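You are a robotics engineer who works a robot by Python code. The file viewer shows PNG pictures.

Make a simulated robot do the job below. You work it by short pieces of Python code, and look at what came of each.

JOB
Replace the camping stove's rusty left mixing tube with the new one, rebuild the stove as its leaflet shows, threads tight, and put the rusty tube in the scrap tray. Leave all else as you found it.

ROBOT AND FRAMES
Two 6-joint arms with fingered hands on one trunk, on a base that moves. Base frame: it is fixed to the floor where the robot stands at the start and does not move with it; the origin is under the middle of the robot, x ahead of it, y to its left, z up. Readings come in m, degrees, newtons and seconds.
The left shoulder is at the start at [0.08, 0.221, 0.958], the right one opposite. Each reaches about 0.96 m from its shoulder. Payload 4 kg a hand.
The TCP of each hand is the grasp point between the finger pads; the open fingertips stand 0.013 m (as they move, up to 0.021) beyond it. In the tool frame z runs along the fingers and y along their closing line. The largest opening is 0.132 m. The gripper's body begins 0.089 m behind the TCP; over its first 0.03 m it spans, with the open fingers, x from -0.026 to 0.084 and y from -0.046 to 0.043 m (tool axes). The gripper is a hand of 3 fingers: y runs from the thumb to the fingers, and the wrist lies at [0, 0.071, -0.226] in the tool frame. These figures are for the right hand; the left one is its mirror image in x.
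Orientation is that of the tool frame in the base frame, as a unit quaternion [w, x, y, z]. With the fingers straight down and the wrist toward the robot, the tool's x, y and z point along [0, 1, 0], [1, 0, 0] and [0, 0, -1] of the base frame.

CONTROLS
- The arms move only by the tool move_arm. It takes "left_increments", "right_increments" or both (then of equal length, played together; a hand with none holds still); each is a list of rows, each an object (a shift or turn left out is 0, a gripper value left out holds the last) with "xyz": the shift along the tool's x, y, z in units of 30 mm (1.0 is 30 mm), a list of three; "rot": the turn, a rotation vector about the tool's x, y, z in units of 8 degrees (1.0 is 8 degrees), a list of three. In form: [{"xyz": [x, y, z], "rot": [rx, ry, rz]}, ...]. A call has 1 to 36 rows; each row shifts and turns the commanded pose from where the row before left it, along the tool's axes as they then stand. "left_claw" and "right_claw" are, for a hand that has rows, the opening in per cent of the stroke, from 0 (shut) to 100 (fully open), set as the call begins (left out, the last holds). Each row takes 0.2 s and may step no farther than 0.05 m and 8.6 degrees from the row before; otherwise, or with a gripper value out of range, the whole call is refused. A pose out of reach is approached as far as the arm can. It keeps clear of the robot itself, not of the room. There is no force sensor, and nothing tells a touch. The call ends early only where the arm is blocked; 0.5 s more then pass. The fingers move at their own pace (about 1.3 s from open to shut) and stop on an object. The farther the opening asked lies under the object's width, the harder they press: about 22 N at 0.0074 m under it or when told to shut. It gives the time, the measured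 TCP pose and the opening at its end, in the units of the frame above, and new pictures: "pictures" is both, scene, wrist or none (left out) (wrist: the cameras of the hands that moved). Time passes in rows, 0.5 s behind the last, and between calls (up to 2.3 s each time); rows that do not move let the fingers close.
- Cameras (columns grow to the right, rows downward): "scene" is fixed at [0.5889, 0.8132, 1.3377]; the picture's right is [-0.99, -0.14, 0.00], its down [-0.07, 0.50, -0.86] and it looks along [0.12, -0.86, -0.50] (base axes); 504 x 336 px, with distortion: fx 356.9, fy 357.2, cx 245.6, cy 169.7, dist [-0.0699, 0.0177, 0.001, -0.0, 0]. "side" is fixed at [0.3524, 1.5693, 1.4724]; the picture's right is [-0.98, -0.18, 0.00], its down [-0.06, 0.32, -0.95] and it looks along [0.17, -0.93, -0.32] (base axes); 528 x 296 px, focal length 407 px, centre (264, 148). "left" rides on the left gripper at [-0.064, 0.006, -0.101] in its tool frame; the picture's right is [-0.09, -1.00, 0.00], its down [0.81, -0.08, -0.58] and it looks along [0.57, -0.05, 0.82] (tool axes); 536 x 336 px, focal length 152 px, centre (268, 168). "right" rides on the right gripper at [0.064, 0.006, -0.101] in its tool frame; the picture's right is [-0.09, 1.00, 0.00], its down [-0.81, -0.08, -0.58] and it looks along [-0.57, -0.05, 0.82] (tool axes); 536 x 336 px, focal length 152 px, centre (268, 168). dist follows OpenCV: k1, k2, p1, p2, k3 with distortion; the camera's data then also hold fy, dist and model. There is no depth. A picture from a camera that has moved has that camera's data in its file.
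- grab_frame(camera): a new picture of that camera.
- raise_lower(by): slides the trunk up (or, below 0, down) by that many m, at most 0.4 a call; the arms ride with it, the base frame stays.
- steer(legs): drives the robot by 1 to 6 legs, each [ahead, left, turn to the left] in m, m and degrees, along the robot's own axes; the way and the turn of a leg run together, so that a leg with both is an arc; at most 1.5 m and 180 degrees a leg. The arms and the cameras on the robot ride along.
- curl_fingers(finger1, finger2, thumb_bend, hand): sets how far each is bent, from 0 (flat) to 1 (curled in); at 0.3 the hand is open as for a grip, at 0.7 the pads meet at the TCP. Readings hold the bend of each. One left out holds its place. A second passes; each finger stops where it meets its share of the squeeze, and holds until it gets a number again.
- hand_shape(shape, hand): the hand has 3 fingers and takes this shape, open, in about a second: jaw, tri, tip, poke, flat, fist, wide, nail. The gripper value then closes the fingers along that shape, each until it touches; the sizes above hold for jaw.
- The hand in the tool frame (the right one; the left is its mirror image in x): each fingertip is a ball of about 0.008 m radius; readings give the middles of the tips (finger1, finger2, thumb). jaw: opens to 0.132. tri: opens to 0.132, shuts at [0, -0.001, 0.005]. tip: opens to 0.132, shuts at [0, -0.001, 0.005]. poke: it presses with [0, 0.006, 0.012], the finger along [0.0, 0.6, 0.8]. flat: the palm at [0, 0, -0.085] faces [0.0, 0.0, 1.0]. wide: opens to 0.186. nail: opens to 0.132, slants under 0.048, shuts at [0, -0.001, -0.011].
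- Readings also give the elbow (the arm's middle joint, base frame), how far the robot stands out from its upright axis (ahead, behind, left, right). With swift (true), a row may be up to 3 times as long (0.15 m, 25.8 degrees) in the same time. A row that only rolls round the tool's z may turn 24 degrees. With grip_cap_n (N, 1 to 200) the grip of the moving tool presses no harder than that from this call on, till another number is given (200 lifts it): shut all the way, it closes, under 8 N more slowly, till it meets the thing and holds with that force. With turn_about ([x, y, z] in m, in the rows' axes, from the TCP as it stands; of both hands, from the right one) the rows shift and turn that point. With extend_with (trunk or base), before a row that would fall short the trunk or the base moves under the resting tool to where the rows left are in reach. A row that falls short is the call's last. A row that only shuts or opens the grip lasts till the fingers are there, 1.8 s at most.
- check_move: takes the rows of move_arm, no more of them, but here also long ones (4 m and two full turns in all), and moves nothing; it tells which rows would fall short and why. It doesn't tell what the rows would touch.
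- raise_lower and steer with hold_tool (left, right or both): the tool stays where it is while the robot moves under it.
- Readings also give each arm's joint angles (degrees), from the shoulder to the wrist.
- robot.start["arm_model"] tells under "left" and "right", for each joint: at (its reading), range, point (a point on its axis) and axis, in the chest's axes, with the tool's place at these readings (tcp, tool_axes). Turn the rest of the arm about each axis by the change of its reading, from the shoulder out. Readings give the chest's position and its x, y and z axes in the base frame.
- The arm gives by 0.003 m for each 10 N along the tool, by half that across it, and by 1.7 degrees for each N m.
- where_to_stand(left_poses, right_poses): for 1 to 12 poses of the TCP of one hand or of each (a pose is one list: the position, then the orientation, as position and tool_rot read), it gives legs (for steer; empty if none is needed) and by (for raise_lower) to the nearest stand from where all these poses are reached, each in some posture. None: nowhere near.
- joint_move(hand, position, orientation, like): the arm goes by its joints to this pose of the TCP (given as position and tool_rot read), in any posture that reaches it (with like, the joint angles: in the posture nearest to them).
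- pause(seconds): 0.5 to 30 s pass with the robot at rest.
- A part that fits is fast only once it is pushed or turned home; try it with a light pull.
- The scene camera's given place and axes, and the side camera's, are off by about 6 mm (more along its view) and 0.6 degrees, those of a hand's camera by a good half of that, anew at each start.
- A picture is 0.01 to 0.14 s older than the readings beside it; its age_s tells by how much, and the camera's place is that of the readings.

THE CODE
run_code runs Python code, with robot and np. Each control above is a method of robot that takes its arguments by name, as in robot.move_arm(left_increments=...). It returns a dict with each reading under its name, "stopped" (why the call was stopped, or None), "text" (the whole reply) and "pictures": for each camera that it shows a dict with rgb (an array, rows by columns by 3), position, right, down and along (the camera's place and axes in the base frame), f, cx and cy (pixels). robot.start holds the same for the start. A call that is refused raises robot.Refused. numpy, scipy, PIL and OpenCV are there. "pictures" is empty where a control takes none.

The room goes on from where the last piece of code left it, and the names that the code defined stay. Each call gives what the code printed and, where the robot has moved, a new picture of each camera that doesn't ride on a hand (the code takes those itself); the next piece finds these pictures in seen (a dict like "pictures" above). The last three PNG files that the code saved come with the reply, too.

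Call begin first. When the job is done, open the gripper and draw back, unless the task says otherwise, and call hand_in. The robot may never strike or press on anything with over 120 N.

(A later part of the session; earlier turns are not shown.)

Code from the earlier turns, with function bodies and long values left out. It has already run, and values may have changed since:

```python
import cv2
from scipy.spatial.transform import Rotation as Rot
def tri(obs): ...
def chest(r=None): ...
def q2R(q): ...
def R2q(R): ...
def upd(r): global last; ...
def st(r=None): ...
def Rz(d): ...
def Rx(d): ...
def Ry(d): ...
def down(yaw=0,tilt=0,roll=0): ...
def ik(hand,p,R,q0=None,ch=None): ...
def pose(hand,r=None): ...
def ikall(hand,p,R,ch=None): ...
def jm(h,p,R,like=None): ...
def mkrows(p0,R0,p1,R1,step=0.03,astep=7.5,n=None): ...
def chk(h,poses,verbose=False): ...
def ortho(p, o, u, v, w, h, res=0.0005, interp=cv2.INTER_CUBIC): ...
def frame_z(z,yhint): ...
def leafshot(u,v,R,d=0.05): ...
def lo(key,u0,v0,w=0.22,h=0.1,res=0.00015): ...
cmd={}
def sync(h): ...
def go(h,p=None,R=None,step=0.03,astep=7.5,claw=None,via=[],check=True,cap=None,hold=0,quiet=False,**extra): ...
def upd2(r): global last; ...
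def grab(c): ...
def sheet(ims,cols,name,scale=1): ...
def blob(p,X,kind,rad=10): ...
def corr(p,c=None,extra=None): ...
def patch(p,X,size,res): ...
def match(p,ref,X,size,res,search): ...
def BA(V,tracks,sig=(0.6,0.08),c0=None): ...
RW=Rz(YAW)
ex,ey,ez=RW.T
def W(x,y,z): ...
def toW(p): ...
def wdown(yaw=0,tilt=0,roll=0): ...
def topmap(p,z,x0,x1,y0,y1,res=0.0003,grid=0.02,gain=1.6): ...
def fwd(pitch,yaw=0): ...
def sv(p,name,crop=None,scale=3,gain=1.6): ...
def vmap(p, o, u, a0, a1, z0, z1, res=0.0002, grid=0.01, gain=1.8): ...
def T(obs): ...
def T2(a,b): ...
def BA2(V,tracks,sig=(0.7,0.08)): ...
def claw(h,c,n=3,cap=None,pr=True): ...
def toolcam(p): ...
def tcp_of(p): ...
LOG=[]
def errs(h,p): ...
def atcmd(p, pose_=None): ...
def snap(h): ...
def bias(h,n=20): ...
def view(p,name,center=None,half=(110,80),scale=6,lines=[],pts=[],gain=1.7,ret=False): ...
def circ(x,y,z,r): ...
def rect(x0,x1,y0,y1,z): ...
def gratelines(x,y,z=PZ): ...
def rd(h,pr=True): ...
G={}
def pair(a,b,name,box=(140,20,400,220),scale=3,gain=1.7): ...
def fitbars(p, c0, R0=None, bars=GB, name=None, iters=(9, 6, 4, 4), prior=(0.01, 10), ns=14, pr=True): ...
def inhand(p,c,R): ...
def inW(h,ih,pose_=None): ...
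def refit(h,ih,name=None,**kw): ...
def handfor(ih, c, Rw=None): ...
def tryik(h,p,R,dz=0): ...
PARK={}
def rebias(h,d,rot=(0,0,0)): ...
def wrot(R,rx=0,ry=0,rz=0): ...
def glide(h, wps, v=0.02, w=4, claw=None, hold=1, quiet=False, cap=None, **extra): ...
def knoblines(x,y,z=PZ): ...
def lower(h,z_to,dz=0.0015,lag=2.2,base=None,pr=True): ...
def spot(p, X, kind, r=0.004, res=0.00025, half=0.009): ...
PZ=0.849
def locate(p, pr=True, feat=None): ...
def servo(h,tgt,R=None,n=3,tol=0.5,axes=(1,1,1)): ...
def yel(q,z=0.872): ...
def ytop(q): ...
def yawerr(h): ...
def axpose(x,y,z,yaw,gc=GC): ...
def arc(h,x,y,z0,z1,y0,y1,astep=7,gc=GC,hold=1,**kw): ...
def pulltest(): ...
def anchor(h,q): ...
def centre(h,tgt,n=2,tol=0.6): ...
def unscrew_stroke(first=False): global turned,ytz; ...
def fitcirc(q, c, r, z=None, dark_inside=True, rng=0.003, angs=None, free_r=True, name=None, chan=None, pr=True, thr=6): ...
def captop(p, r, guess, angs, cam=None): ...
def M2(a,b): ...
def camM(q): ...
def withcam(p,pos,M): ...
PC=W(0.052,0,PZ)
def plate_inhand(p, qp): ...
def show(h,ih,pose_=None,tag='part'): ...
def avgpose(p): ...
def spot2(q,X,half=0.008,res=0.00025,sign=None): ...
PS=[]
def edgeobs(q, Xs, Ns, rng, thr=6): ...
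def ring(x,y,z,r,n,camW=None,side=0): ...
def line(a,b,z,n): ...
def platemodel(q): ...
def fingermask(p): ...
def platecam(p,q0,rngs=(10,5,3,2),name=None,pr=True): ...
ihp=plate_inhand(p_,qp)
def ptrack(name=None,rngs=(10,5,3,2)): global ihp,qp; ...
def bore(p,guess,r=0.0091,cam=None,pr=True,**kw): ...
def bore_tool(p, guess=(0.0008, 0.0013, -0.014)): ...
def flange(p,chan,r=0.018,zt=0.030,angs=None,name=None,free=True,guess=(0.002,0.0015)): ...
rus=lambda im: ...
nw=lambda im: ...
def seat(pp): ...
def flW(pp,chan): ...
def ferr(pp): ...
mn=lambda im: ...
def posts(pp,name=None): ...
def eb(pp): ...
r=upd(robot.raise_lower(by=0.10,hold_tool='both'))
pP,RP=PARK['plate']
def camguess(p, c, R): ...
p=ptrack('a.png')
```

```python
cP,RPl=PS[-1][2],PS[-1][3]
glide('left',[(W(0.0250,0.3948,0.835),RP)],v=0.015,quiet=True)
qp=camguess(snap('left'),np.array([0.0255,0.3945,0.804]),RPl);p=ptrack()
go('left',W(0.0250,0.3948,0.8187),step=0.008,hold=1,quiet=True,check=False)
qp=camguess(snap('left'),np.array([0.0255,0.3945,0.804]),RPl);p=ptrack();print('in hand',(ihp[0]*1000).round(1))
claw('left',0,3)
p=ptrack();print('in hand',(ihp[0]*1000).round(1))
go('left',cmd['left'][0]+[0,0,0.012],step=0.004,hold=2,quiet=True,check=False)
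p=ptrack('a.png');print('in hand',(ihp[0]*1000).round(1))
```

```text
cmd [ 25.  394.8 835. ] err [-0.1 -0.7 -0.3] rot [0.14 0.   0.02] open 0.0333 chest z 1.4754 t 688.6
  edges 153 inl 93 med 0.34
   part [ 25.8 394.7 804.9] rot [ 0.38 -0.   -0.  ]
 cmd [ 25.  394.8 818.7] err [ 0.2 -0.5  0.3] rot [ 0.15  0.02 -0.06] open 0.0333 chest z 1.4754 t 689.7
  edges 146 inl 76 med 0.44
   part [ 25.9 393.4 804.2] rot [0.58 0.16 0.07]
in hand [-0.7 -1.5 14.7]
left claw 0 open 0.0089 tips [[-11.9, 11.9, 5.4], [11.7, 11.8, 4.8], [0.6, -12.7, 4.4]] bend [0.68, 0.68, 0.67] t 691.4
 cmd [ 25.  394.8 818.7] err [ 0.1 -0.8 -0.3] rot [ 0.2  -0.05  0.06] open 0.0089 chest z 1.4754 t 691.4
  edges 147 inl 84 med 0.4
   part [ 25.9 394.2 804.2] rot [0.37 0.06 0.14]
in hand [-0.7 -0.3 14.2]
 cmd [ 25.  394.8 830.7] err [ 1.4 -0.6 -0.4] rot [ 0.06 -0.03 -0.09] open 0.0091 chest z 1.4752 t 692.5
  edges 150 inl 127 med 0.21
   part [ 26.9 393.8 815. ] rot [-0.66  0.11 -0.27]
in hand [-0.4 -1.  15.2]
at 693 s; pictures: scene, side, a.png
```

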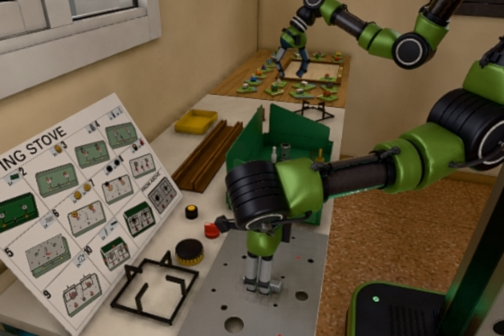

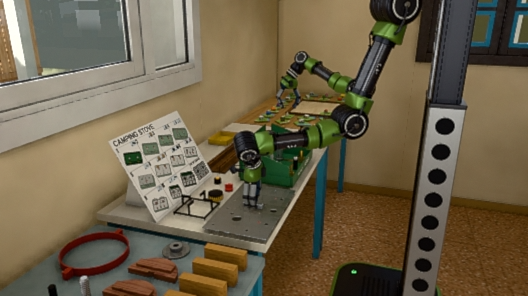

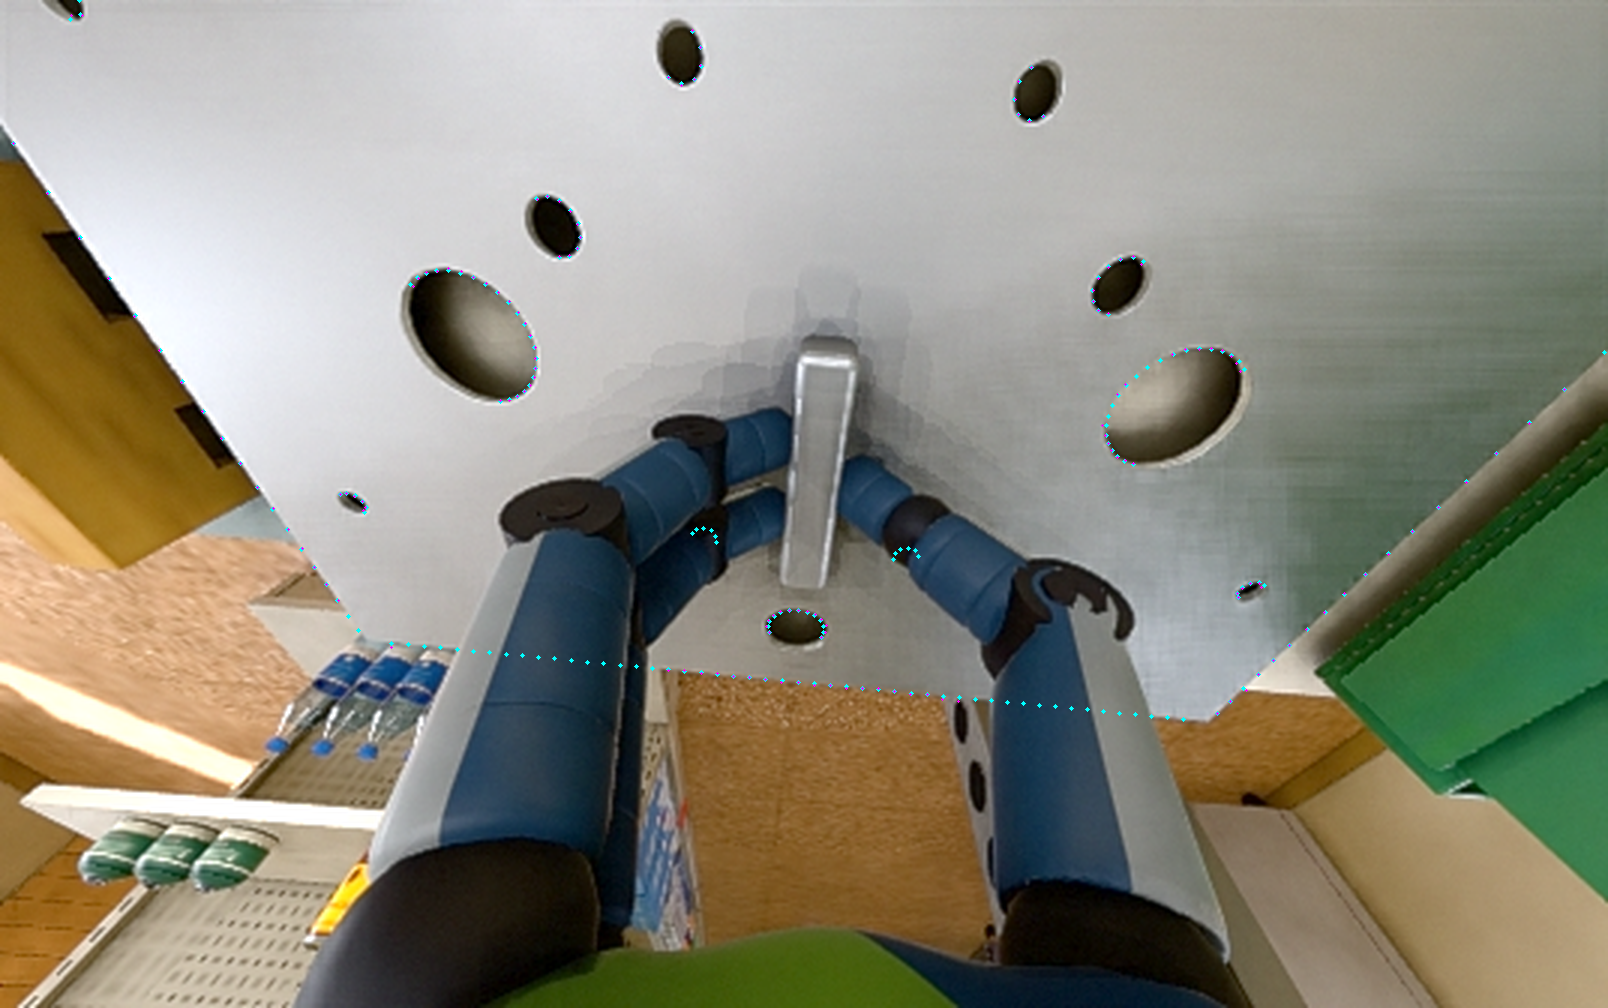

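```python
def hp(x,y,z,yaw=0,rx=0,ry=0): return handfor(ihp,(x,y,z),Rz(yaw)@Ry(ry)@Rx(rx))
glide('left',[hp(0.014,0.397,0.83),hp(0.012,0.40,0.855,4),hp(0.015,0.41,0.89,14),hp(0.02,0.42,0.975,30)],v=0.012,w=2.5,hold=2)
p=ptrack();print('in hand',(ihp[0]*1000).round(1))
glide('left',[hp(0.03,0.2,0.978,18),hp(0.044,-0.003,0.975,0)],v=0.02,w=2.5,hold=2)
p=ptrack('a.png');print('in hand',(ihp[0]*1000).round(1))
pair(PS[7][0],p,'b.png',box=(0,0,536,336),scale=1.5)
```

```text
left at [0.6134 0.3701 0.9906] err mm [0.6 0.3 0.4] rot err [ 0.1 -0.1 -0.1] open 0.0086 t 696.9
 cmd [ 19.5 420.  990.2] err [ 0.5  0.2 -0.4] rot [ 0.15 -0.04 -0.1 ] open 0.0086 chest z 1.4752 t 696.9
  edges 140 inl 98 med 0.29
   part [ 20.8 420.5 974.4] rot [ 0.32  0.05 29.81]
in hand [-0.8 -0.9 15.4]
left at [ 0.5768 -0.0525  0.989 ] err mm [ 1.1 -0.5 -1.4] rot err [0.4 0.2 0. ] open 0.0087 t 703.1
 cmd [ 43.1  -2.7 990.4] err [ 1.6 -0.  -1.3] rot [ 0.34  0.21 -0.04] open 0.0087 chest z 1.4755 t 703.1
  edges 154 inl 136 med 0.18
   part [ 45.4  -2.8 973.3] rot [ 0.46 -0.29 -0.61]
in hand [-0.6 -0.8 15.8]
at 703 s; pictures: scene, side, a.png, b.png
```

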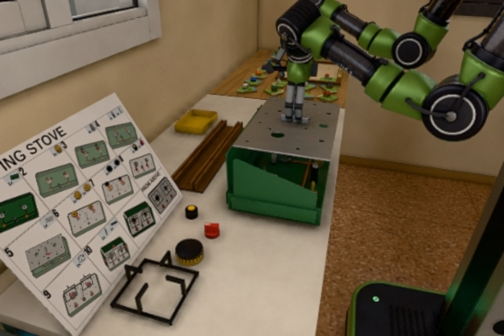

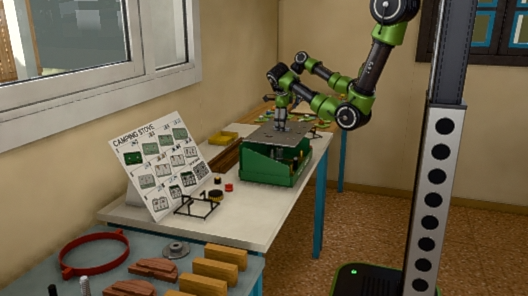

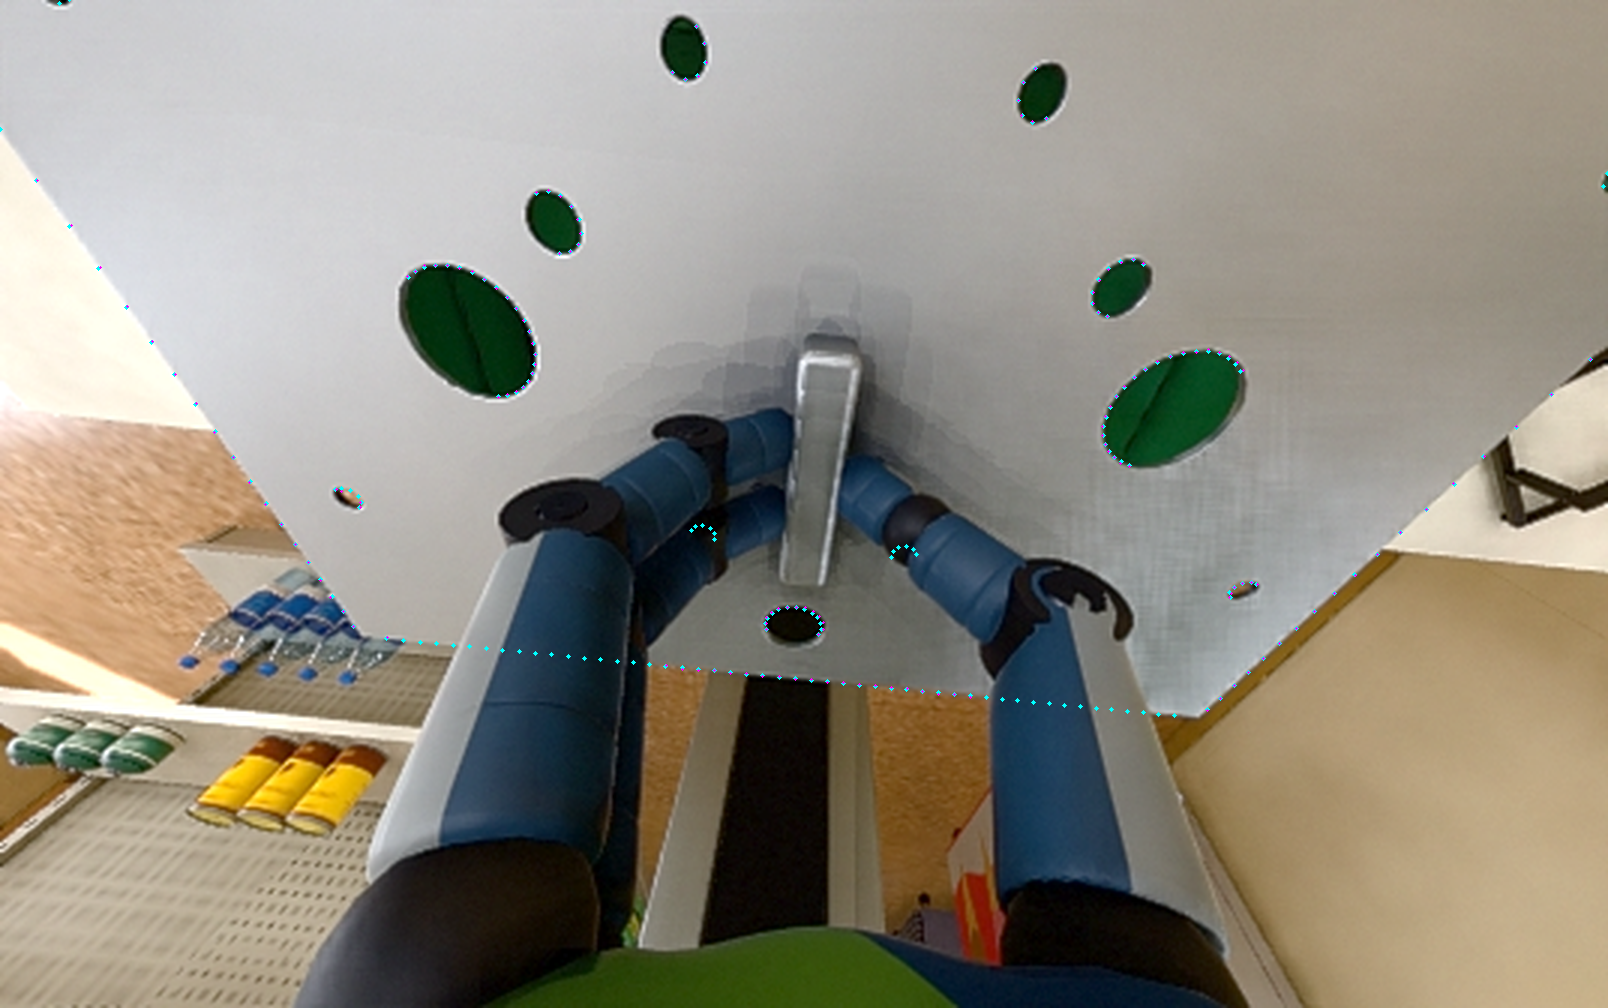

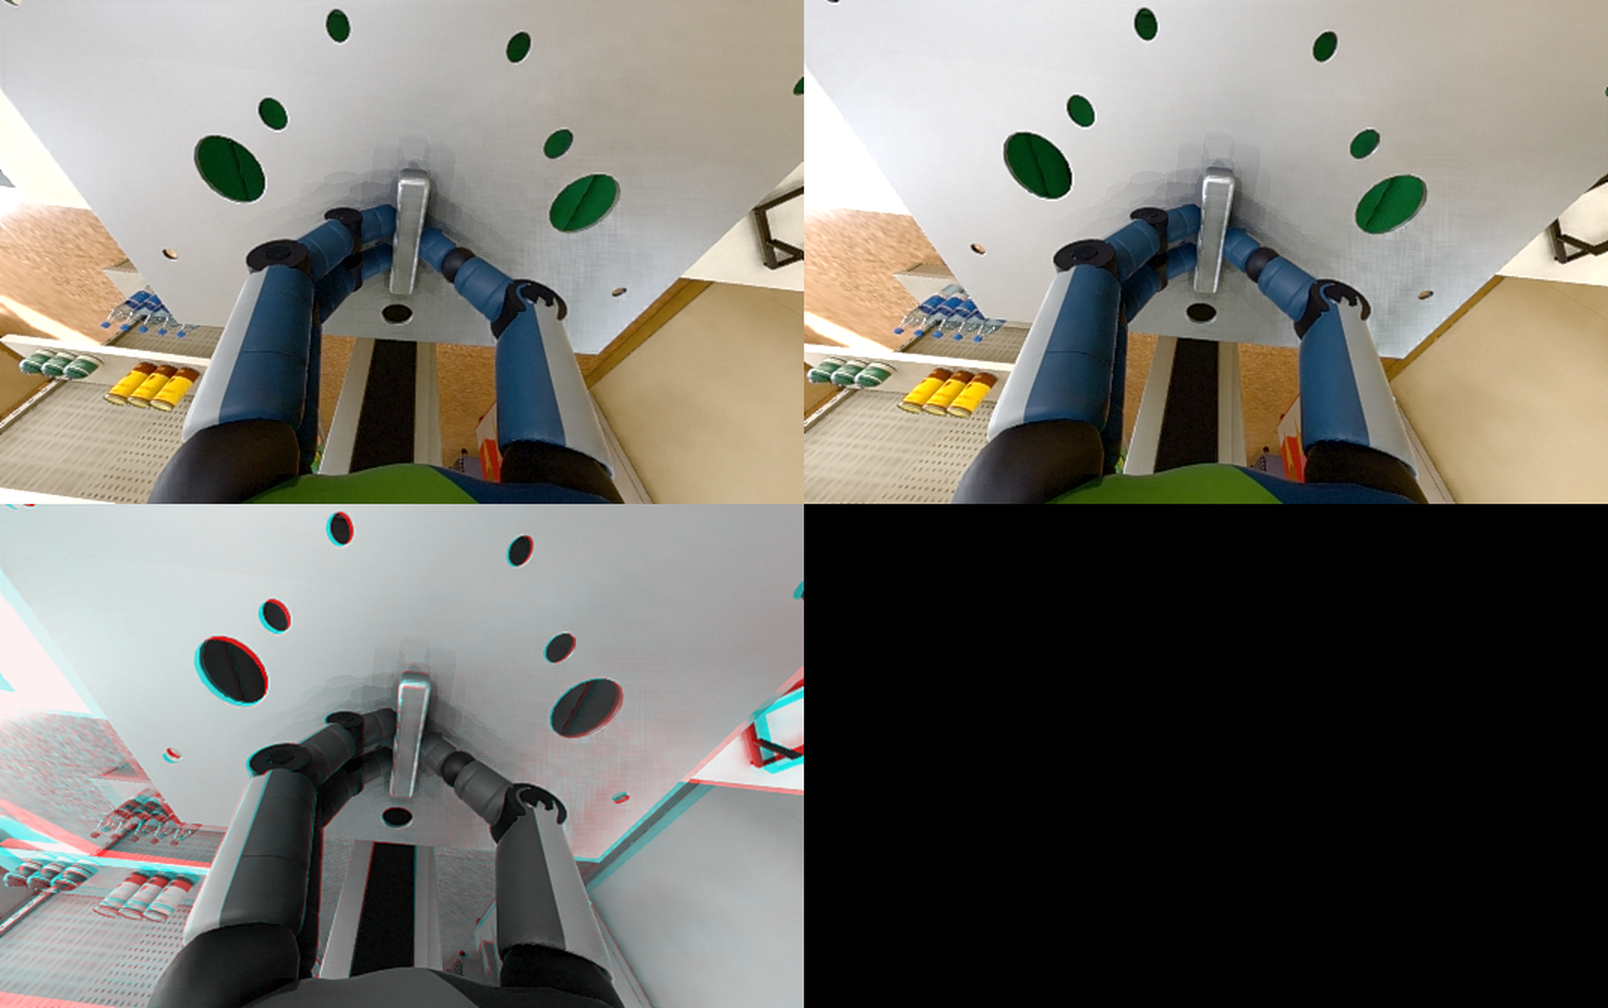

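```python
def pstep(x,y,z,yaw=0,rx=0,ry=0,name=None,v=0.008):
    glide('left',[hp(x,y,z,yaw,rx,ry)],v=v,w=1.5,hold=1,quiet=True,check=False)
    p=ptrack(name);print('   in hand',(ihp[0]*1000).round(1));return p
p=pstep(0.0445,-0.004,0.955)
p=pstep(0.046,-0.0042,0.934)
p=pstep(0.0485,-0.0038,0.905)
p=pstep(0.0505,-0.002,0.885,name='a.png')
```

```text
cmd [ 43.9  -3.8 970.8] err [-0.2 -0.6 -1.7] rot [ 0.52 -0.16 -0.14] open 0.0087 chest z 1.4755 t 704.6
  edges 154 inl 136 med 0.17
   part [ 44.4  -4.6 953.2] rot [ 0.5  -0.17 -0.17]
   in hand [-0.6 -0.9 15.8]
 cmd [ 45.4  -4.  949.9] err [ 1.2  0.2 -1.4] rot [ 0.53 -0.22 -0.16] open 0.0087 chest z 1.4755 t 706.2
  edges 155 inl 138 med 0.18
   part [ 47.3  -3.9 932.7] rot [ 0.58 -0.29 -0.14]
   in hand [-0.6 -0.9 15.7]
 cmd [ 47.9  -3.6 920.7] err [ 0.1  0.3 -0.6] rot [ 0.59 -0.27 -0.04] open 0.0087 chest z 1.4755 t 708.0
  edges 156 inl 145 med 0.18
   part [ 48.6  -3.4 904.3] rot [0.7  0.09 0.2 ]
   in hand [-0.6 -1.  15.7]
 cmd [ 49.9  -1.7 900.8] err [ 0.6  1.2 -1. ] rot [0.17 0.04 0.24] open 0.0087 chest z 1.4755 t 709.5
  edges 156 inl 145 med 0.19
   part [ 51.1  -0.8 883.9] rot [0.19 0.   0.19]
   in hand [-0.5 -1.  15.8]
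at 710 s; pictures: scene, side, a.png
```

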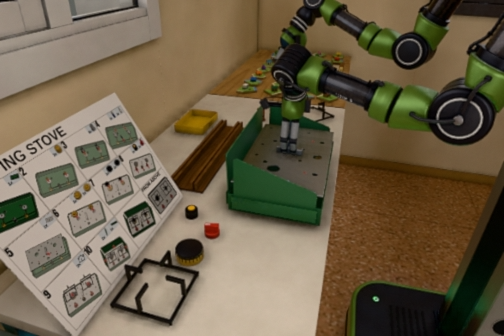

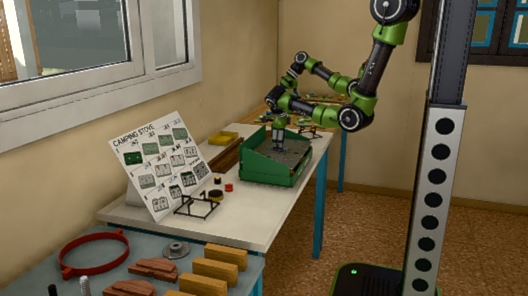

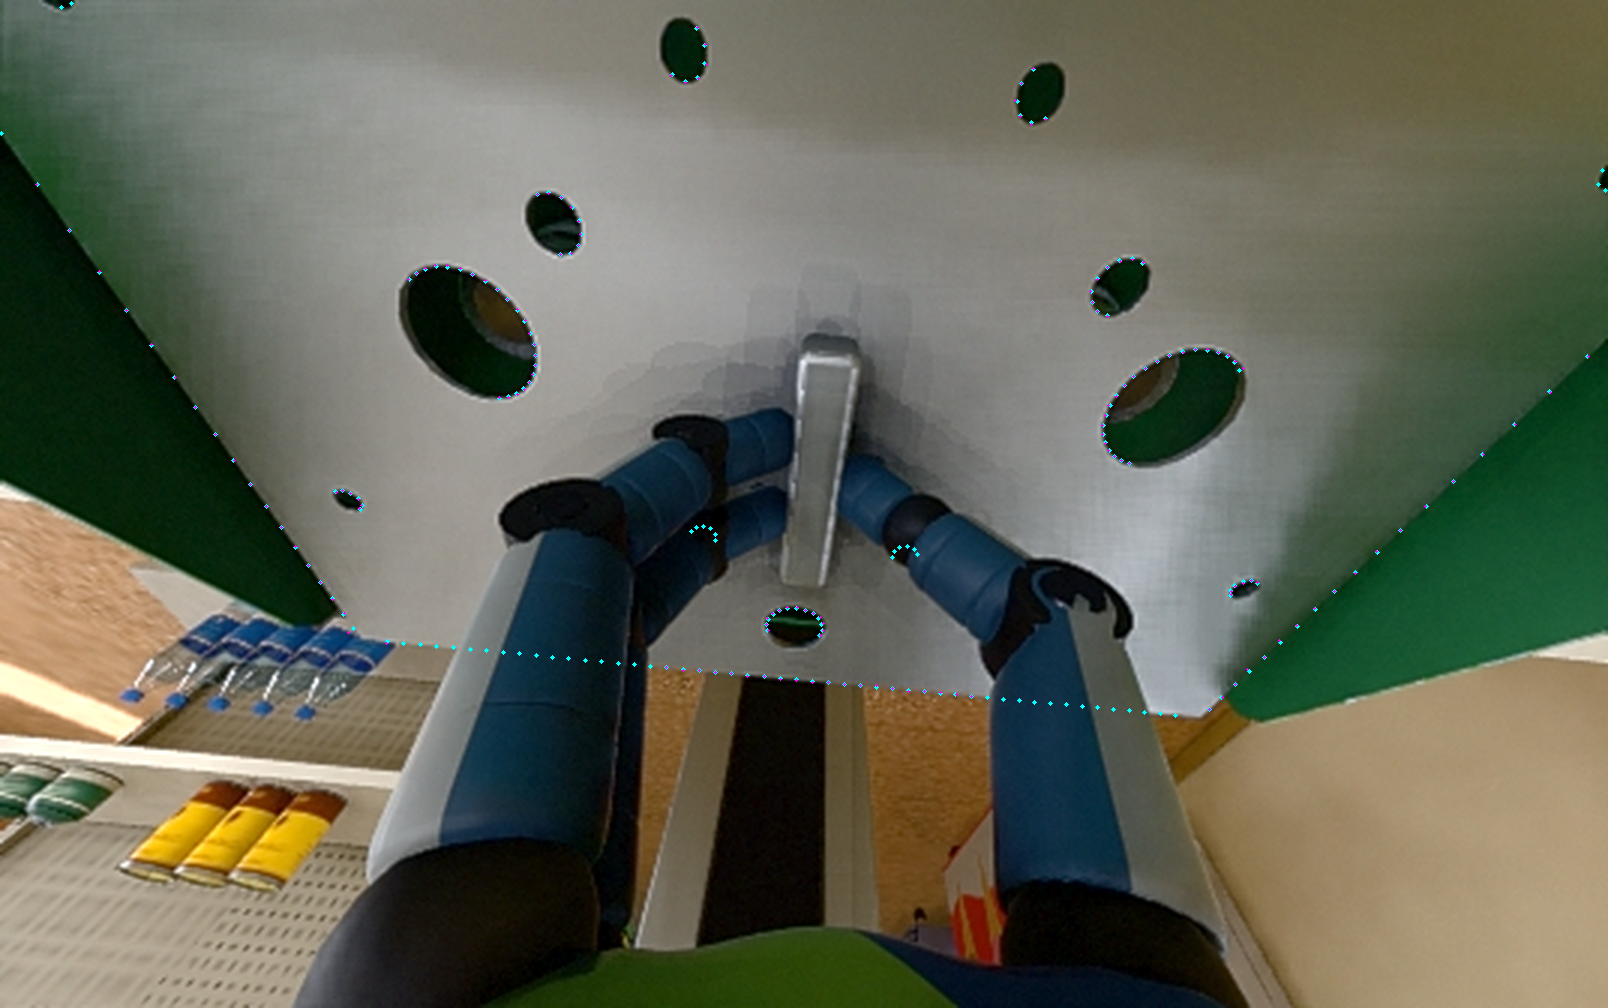

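```python
def holesview(q,dz,name):
    ims=[]
    for (x,y,r,zt,hw) in [(0.076,0.09,0.0147,0.862,0.022),(0.103,0.063,0.0043,0.862,0.011),(-0.0212,0,0.0075,0.864,0.016),(0.103,-0.063,0.0043,0.862,0.011),(0.076,-0.09,0.0147,0.862,0.022)]:
        res=2*hw/400;z=zt-dz
        im=ortho(q,W(x+hw,y+hw,z),-ey,-ex,2*hw,2*hw,res)[:400,:400]
        im=np.ascontiguousarray((255*np.clip(im/255*2.6,0,1)**0.7).astype(np.uint8))
        cv2.circle(im,(200,200),int(r/res),(0,255,255),1,cv2.LINE_AA)
        if r>0.01: cv2.circle(im,(200,200),int(0.0092/res),(0,255,255),1,cv2.LINE_AA)
        ims.append(im)
    sheet([ims[0],ims[2],ims[4],ims[1],ims[1]*0,ims[3]],3,name,1.3)
def postsoff(q,dz):
    out=[]
    for s in(1,-1):
        a0=np.degrees(np.arctan2(s*0.09,-0.04))
        x=fitcirc(q,(0.076,s*0.09,0.862-dz),0.0092,angs=a0+np.arange(-110,111,5),free_r=False,pr=False,rng=0.0025,thr=3);out.append((x[:2]-[0.076,s*0.09])*1000)
    L_,R_=out
    print('  tubes vs holes L',L_.round(1),'R',R_.round(1),'| mean',((L_+R_)/2).round(1),'yaw',np.degrees((R_[0]-L_[0])/180).round(2),'dy split',((L_[1]-R_[1])/2).round(1))
    return L_,R_
p=pstep(0.0518,-0.0006,0.873,v=0.005)
dz=PS[-1][2][2]-PZ
holesview(qp,dz,'a.png');postsoff(qp,dz)
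holesview(PS[3][1],PS[3][2][2]-PZ,'b.png');postsoff(PS[3][1],PS[3][2][2]-PZ)
```

```text
cmd [ 51.2  -0.2 888.9] err [ 0.6 -0.1 -1.2] rot [0.15 0.   0.23] open 0.0087 chest z 1.4755 t 711.1
  edges 154 inl 139 med 0.21
   part [ 52.4  -0.7 871.7] rot [0.19 0.02 0.24]
   in hand [-0.5 -1.  15.9]
  tubes vs holes L [0.6 1.3] R [-0.  -0.6] | mean [0.3 0.4] yaw -0.22 dy split 0.9
  tubes vs holes L [-0.5  0.2] R [0.9 0.1] | mean [0.2 0.1] yaw 0.45 dy split 0.0
at 711 s; pictures: scene, side, a.png, b.png
```

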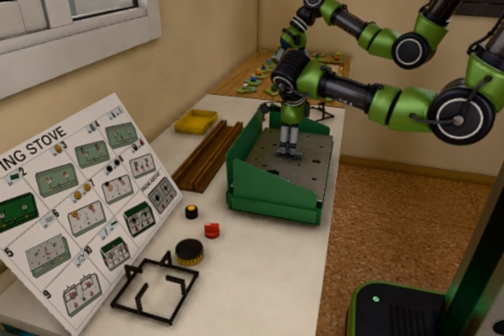

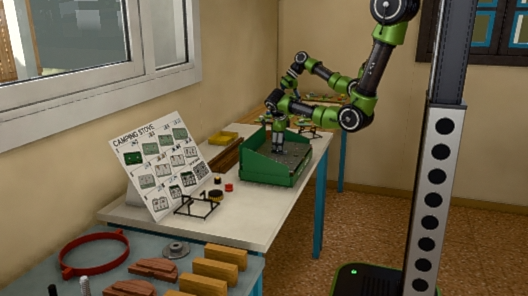

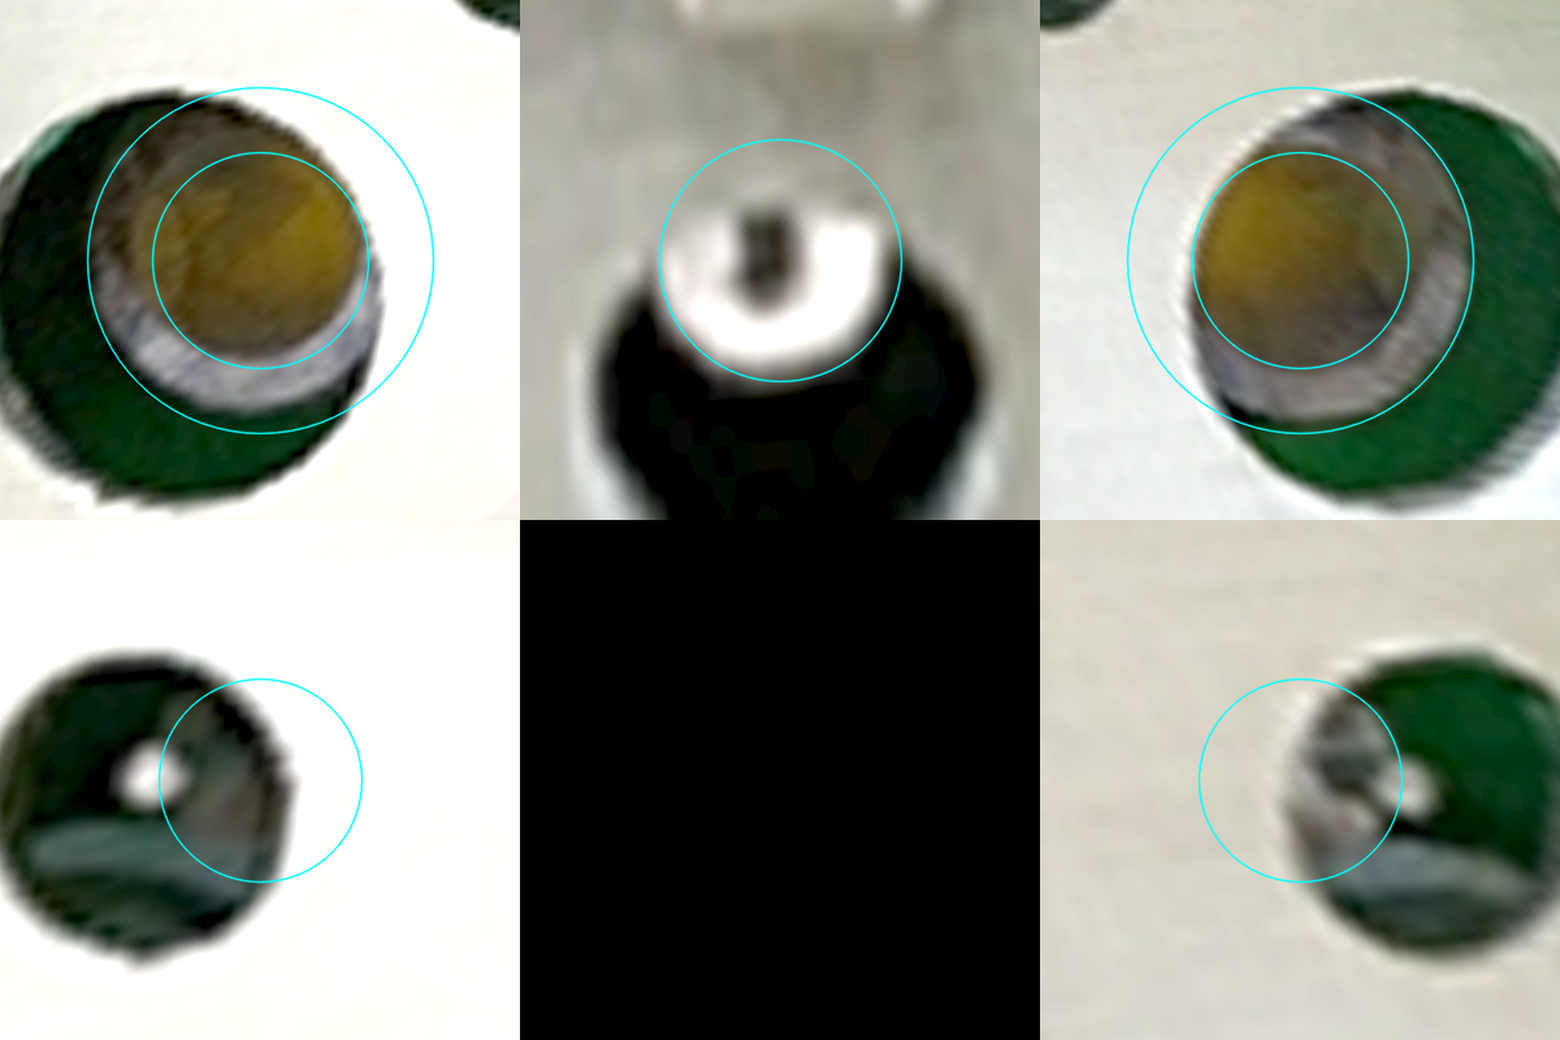

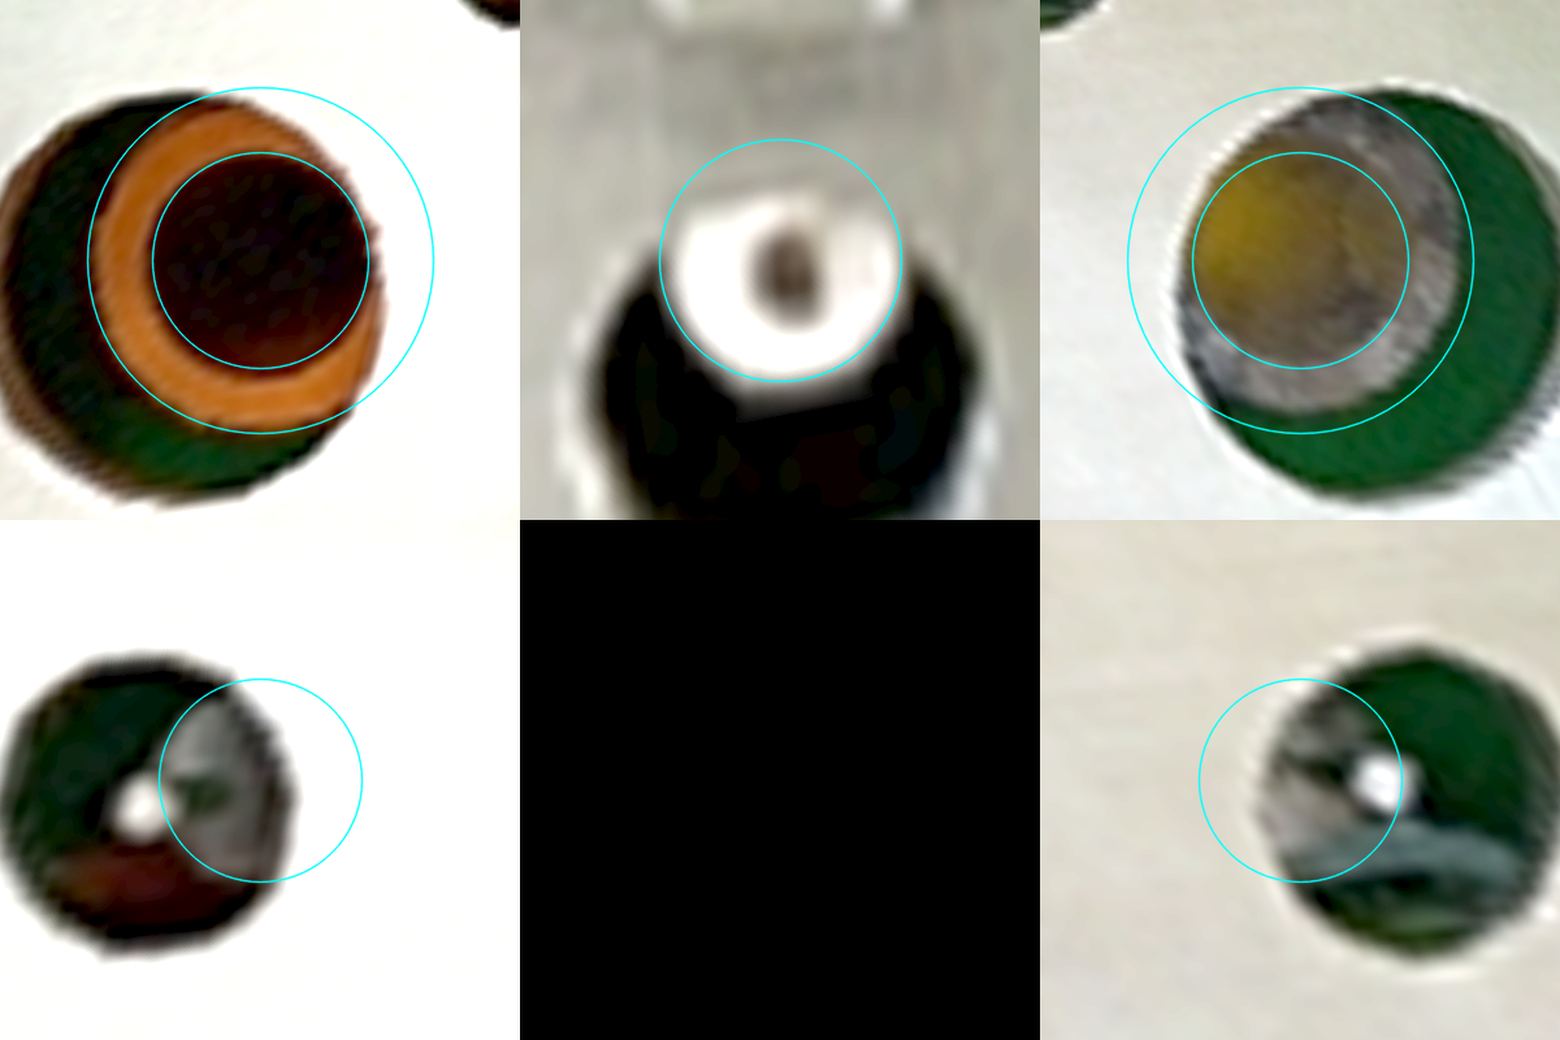

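```python
rebias_=None
t,R=cmd['left'];go('left',t+RW@np.array([0.0002,0.0004,-0.002]),wrot(R,rz=-0.2),hold=1,quiet=True,check=False)
p=ptrack();dz=PS[-1][2][2]-PZ;postsoff(qp,dz)
def pdown(n,d=0.002,lagmax=1.5):
    global p
    for i in range(n):
        go('left',cmd['left'][0]-[0,0,d],hold=1,quiet=True,check=False);p=ptrack();dz=PS[-1][2][2]-PZ
        try: postsoff(qp,dz)
        except Exception as e: print('no fit')
        rv=np.degrees(Rot.from_matrix(PS[-1][3]).as_rotvec())
        if bias('left',1)[0][2]>lagmax or np.abs(rv[:2]).max()>1.3: print('touch');break
pdown(10)
holesview(qp,PS[-1][2][2]-PZ,'a.png');sv(p,'b.png')
```

```text
cmd [ 51.4   0.2 886.9] err [ 0.1  0.4 -1.4] rot [ 0.3  -0.   -0.16] open 0.0087 chest z 1.4755 t 711.6
  edges 155 inl 137 med 0.2
   part [ 52.1   0.2 869.6] rot [ 0.37  0.07 -0.41]
  tubes vs holes L [1.1 0.3] R [ 1.3 -0.5] | mean [ 1.2 -0.1] yaw 0.08 dy split 0.4
 cmd [ 51.4   0.2 884.9] err [ 0.   0.9 -0.9] rot [ 0.28  0.07 -0.22] open 0.0087 chest z 1.4755 t 712.1
  edges 156 inl 141 med 0.23
   part [ 52.    0.7 868. ] rot [ 0.29  0.21 -0.4 ]
  tubes vs holes L [0.9 0.7] R [ 1.3 -1.1] | mean [ 1.1 -0.2] yaw 0.13 dy split 0.9
 cmd [ 51.4   0.2 882.9] err [-0.5  0.5 -0.9] rot [ 0.39  0.11 -0.24] open 0.0087 chest z 1.4755 t 712.6
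  edges 157 inl 134 med 0.26
   part [ 51.5   0.5 865.9] rot [ 0.41  0.27 -0.39]
  tubes vs holes L [0.3 0.5] R [ 0.6 -1.8] | mean [ 0.5 -0.6] yaw 0.09 dy split 1.1
 cmd [ 51.4   0.2 880.9] err [ 1.2  0.9 -0.6] rot [ 0.34  0.07 -0.11] open 0.0087 chest z 1.4755 t 713.1
  edges 154 inl 132 med 0.21
   part [ 53.2   0.8 864.3] rot [ 0.37  0.19 -0.32]
  tubes vs holes L [0. 1.] R [ 0.5 -2.2] | mean [ 0.2 -0.6] yaw 0.14 dy split 1.6
 cmd [ 51.4   0.2 878.9] err [ 0.8  0.5 -2. ] rot [ 0.32  0.09 -0.08] open 0.0086 chest z 1.4755 t 713.7
  edges 158 inl 116 med 0.22
   part [ 52.7   0.4 860.9] rot [ 0.65  0.23 -0.23]
  tubes vs holes L [ 0.9 -0.1] R [ 0.7 -1.7] | mean [ 0.8 -0.9] yaw -0.04 dy split 0.8
 cmd [ 51.4   0.2 876.9] err [ 0.3  1.2 -1.2] rot [ 0.27  0.08 -0.11] open 0.0086 chest z 1.4755 t 714.2
  edges 159 inl 122 med 0.25
   part [ 52.3   1.1 859.7] rot [ 0.73  0.21 -0.23]
  tubes vs holes L [ 1.1 -0.2] R [ 0.6 -1.9] | mean [ 0.8 -1. ] yaw -0.14 dy split 0.8
 cmd [ 51.4   0.2 874.9] err [ 0.8  0.2 -1.7] rot [ 0.3   0.08 -0.14] open 0.0086 chest z 1.4755 t 714.8
  edges 159 inl 130 med 0.21
   part [ 52.8  -0.  857.2] rot [ 0.74  0.24 -0.2 ]
  tubes vs holes L [0.5 0.4] R [-0.2 -1.3] | mean [ 0.1 -0.4] yaw -0.21 dy split 0.8
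 cmd [ 51.4   0.2 872.9] err [ 1.1 -0.3 -0.8] rot [ 0.27  0.08 -0.11] open 0.0086 chest z 1.4755 t 715.3
  edges 159 inl 126 med 0.23
   part [ 53.   -0.5 856. ] rot [ 0.67  0.26 -0.16]
  tubes vs holes L [0.4 0.6] R [-0.2 -1. ] | mean [ 0.1 -0.2] yaw -0.2 dy split 0.8
 cmd [ 51.4   0.2 870.9] err [ 0.9  0.6 -0.5] rot [ 0.25  0.07 -0.16] open 0.0086 chest z 1.4755 t 715.8
  edges 147 inl 112 med 0.26
   part [ 52.8   0.3 854.3] rot [ 0.69  0.24 -0.17]
  tubes vs holes L [0.5 1.1] R [-0.2 -1.5] | mean [ 0.2 -0.2] yaw -0.24 dy split 1.3
 cmd [ 51.4   0.2 868.9] err [ 0.4  0.3 -0.9] rot [ 0.32  0.06 -0.17] open 0.0086 chest z 1.4755 t 716.3
  edges 159 inl 110 med 0.34
   part [ 52.4  -0.  852. ] rot [ 0.87  0.11 -0.13]
  tubes vs holes L [0.9 0.9] R [-0.2 -1.4] | mean [ 0.3 -0.3] yaw -0.34 dy split 1.1
 cmd [ 51.4   0.2 866.9] err [ 0.5  1.1 -1.8] rot [ 0.29  0.14 -0.24] open 0.0086 chest z 1.4755 t 716.8
  edges 155 inl 129 med 0.22
   part [ 52.5   0.7 849. ] rot [ 0.13  0.22 -0.37]
  tubes vs holes L [-0.2  1.3] R [ 0.2 -0.2] | mean [-0.   0.6] yaw 0.13 dy split 0.7
at 717 s; pictures: scene, side, a.png, b.png
```

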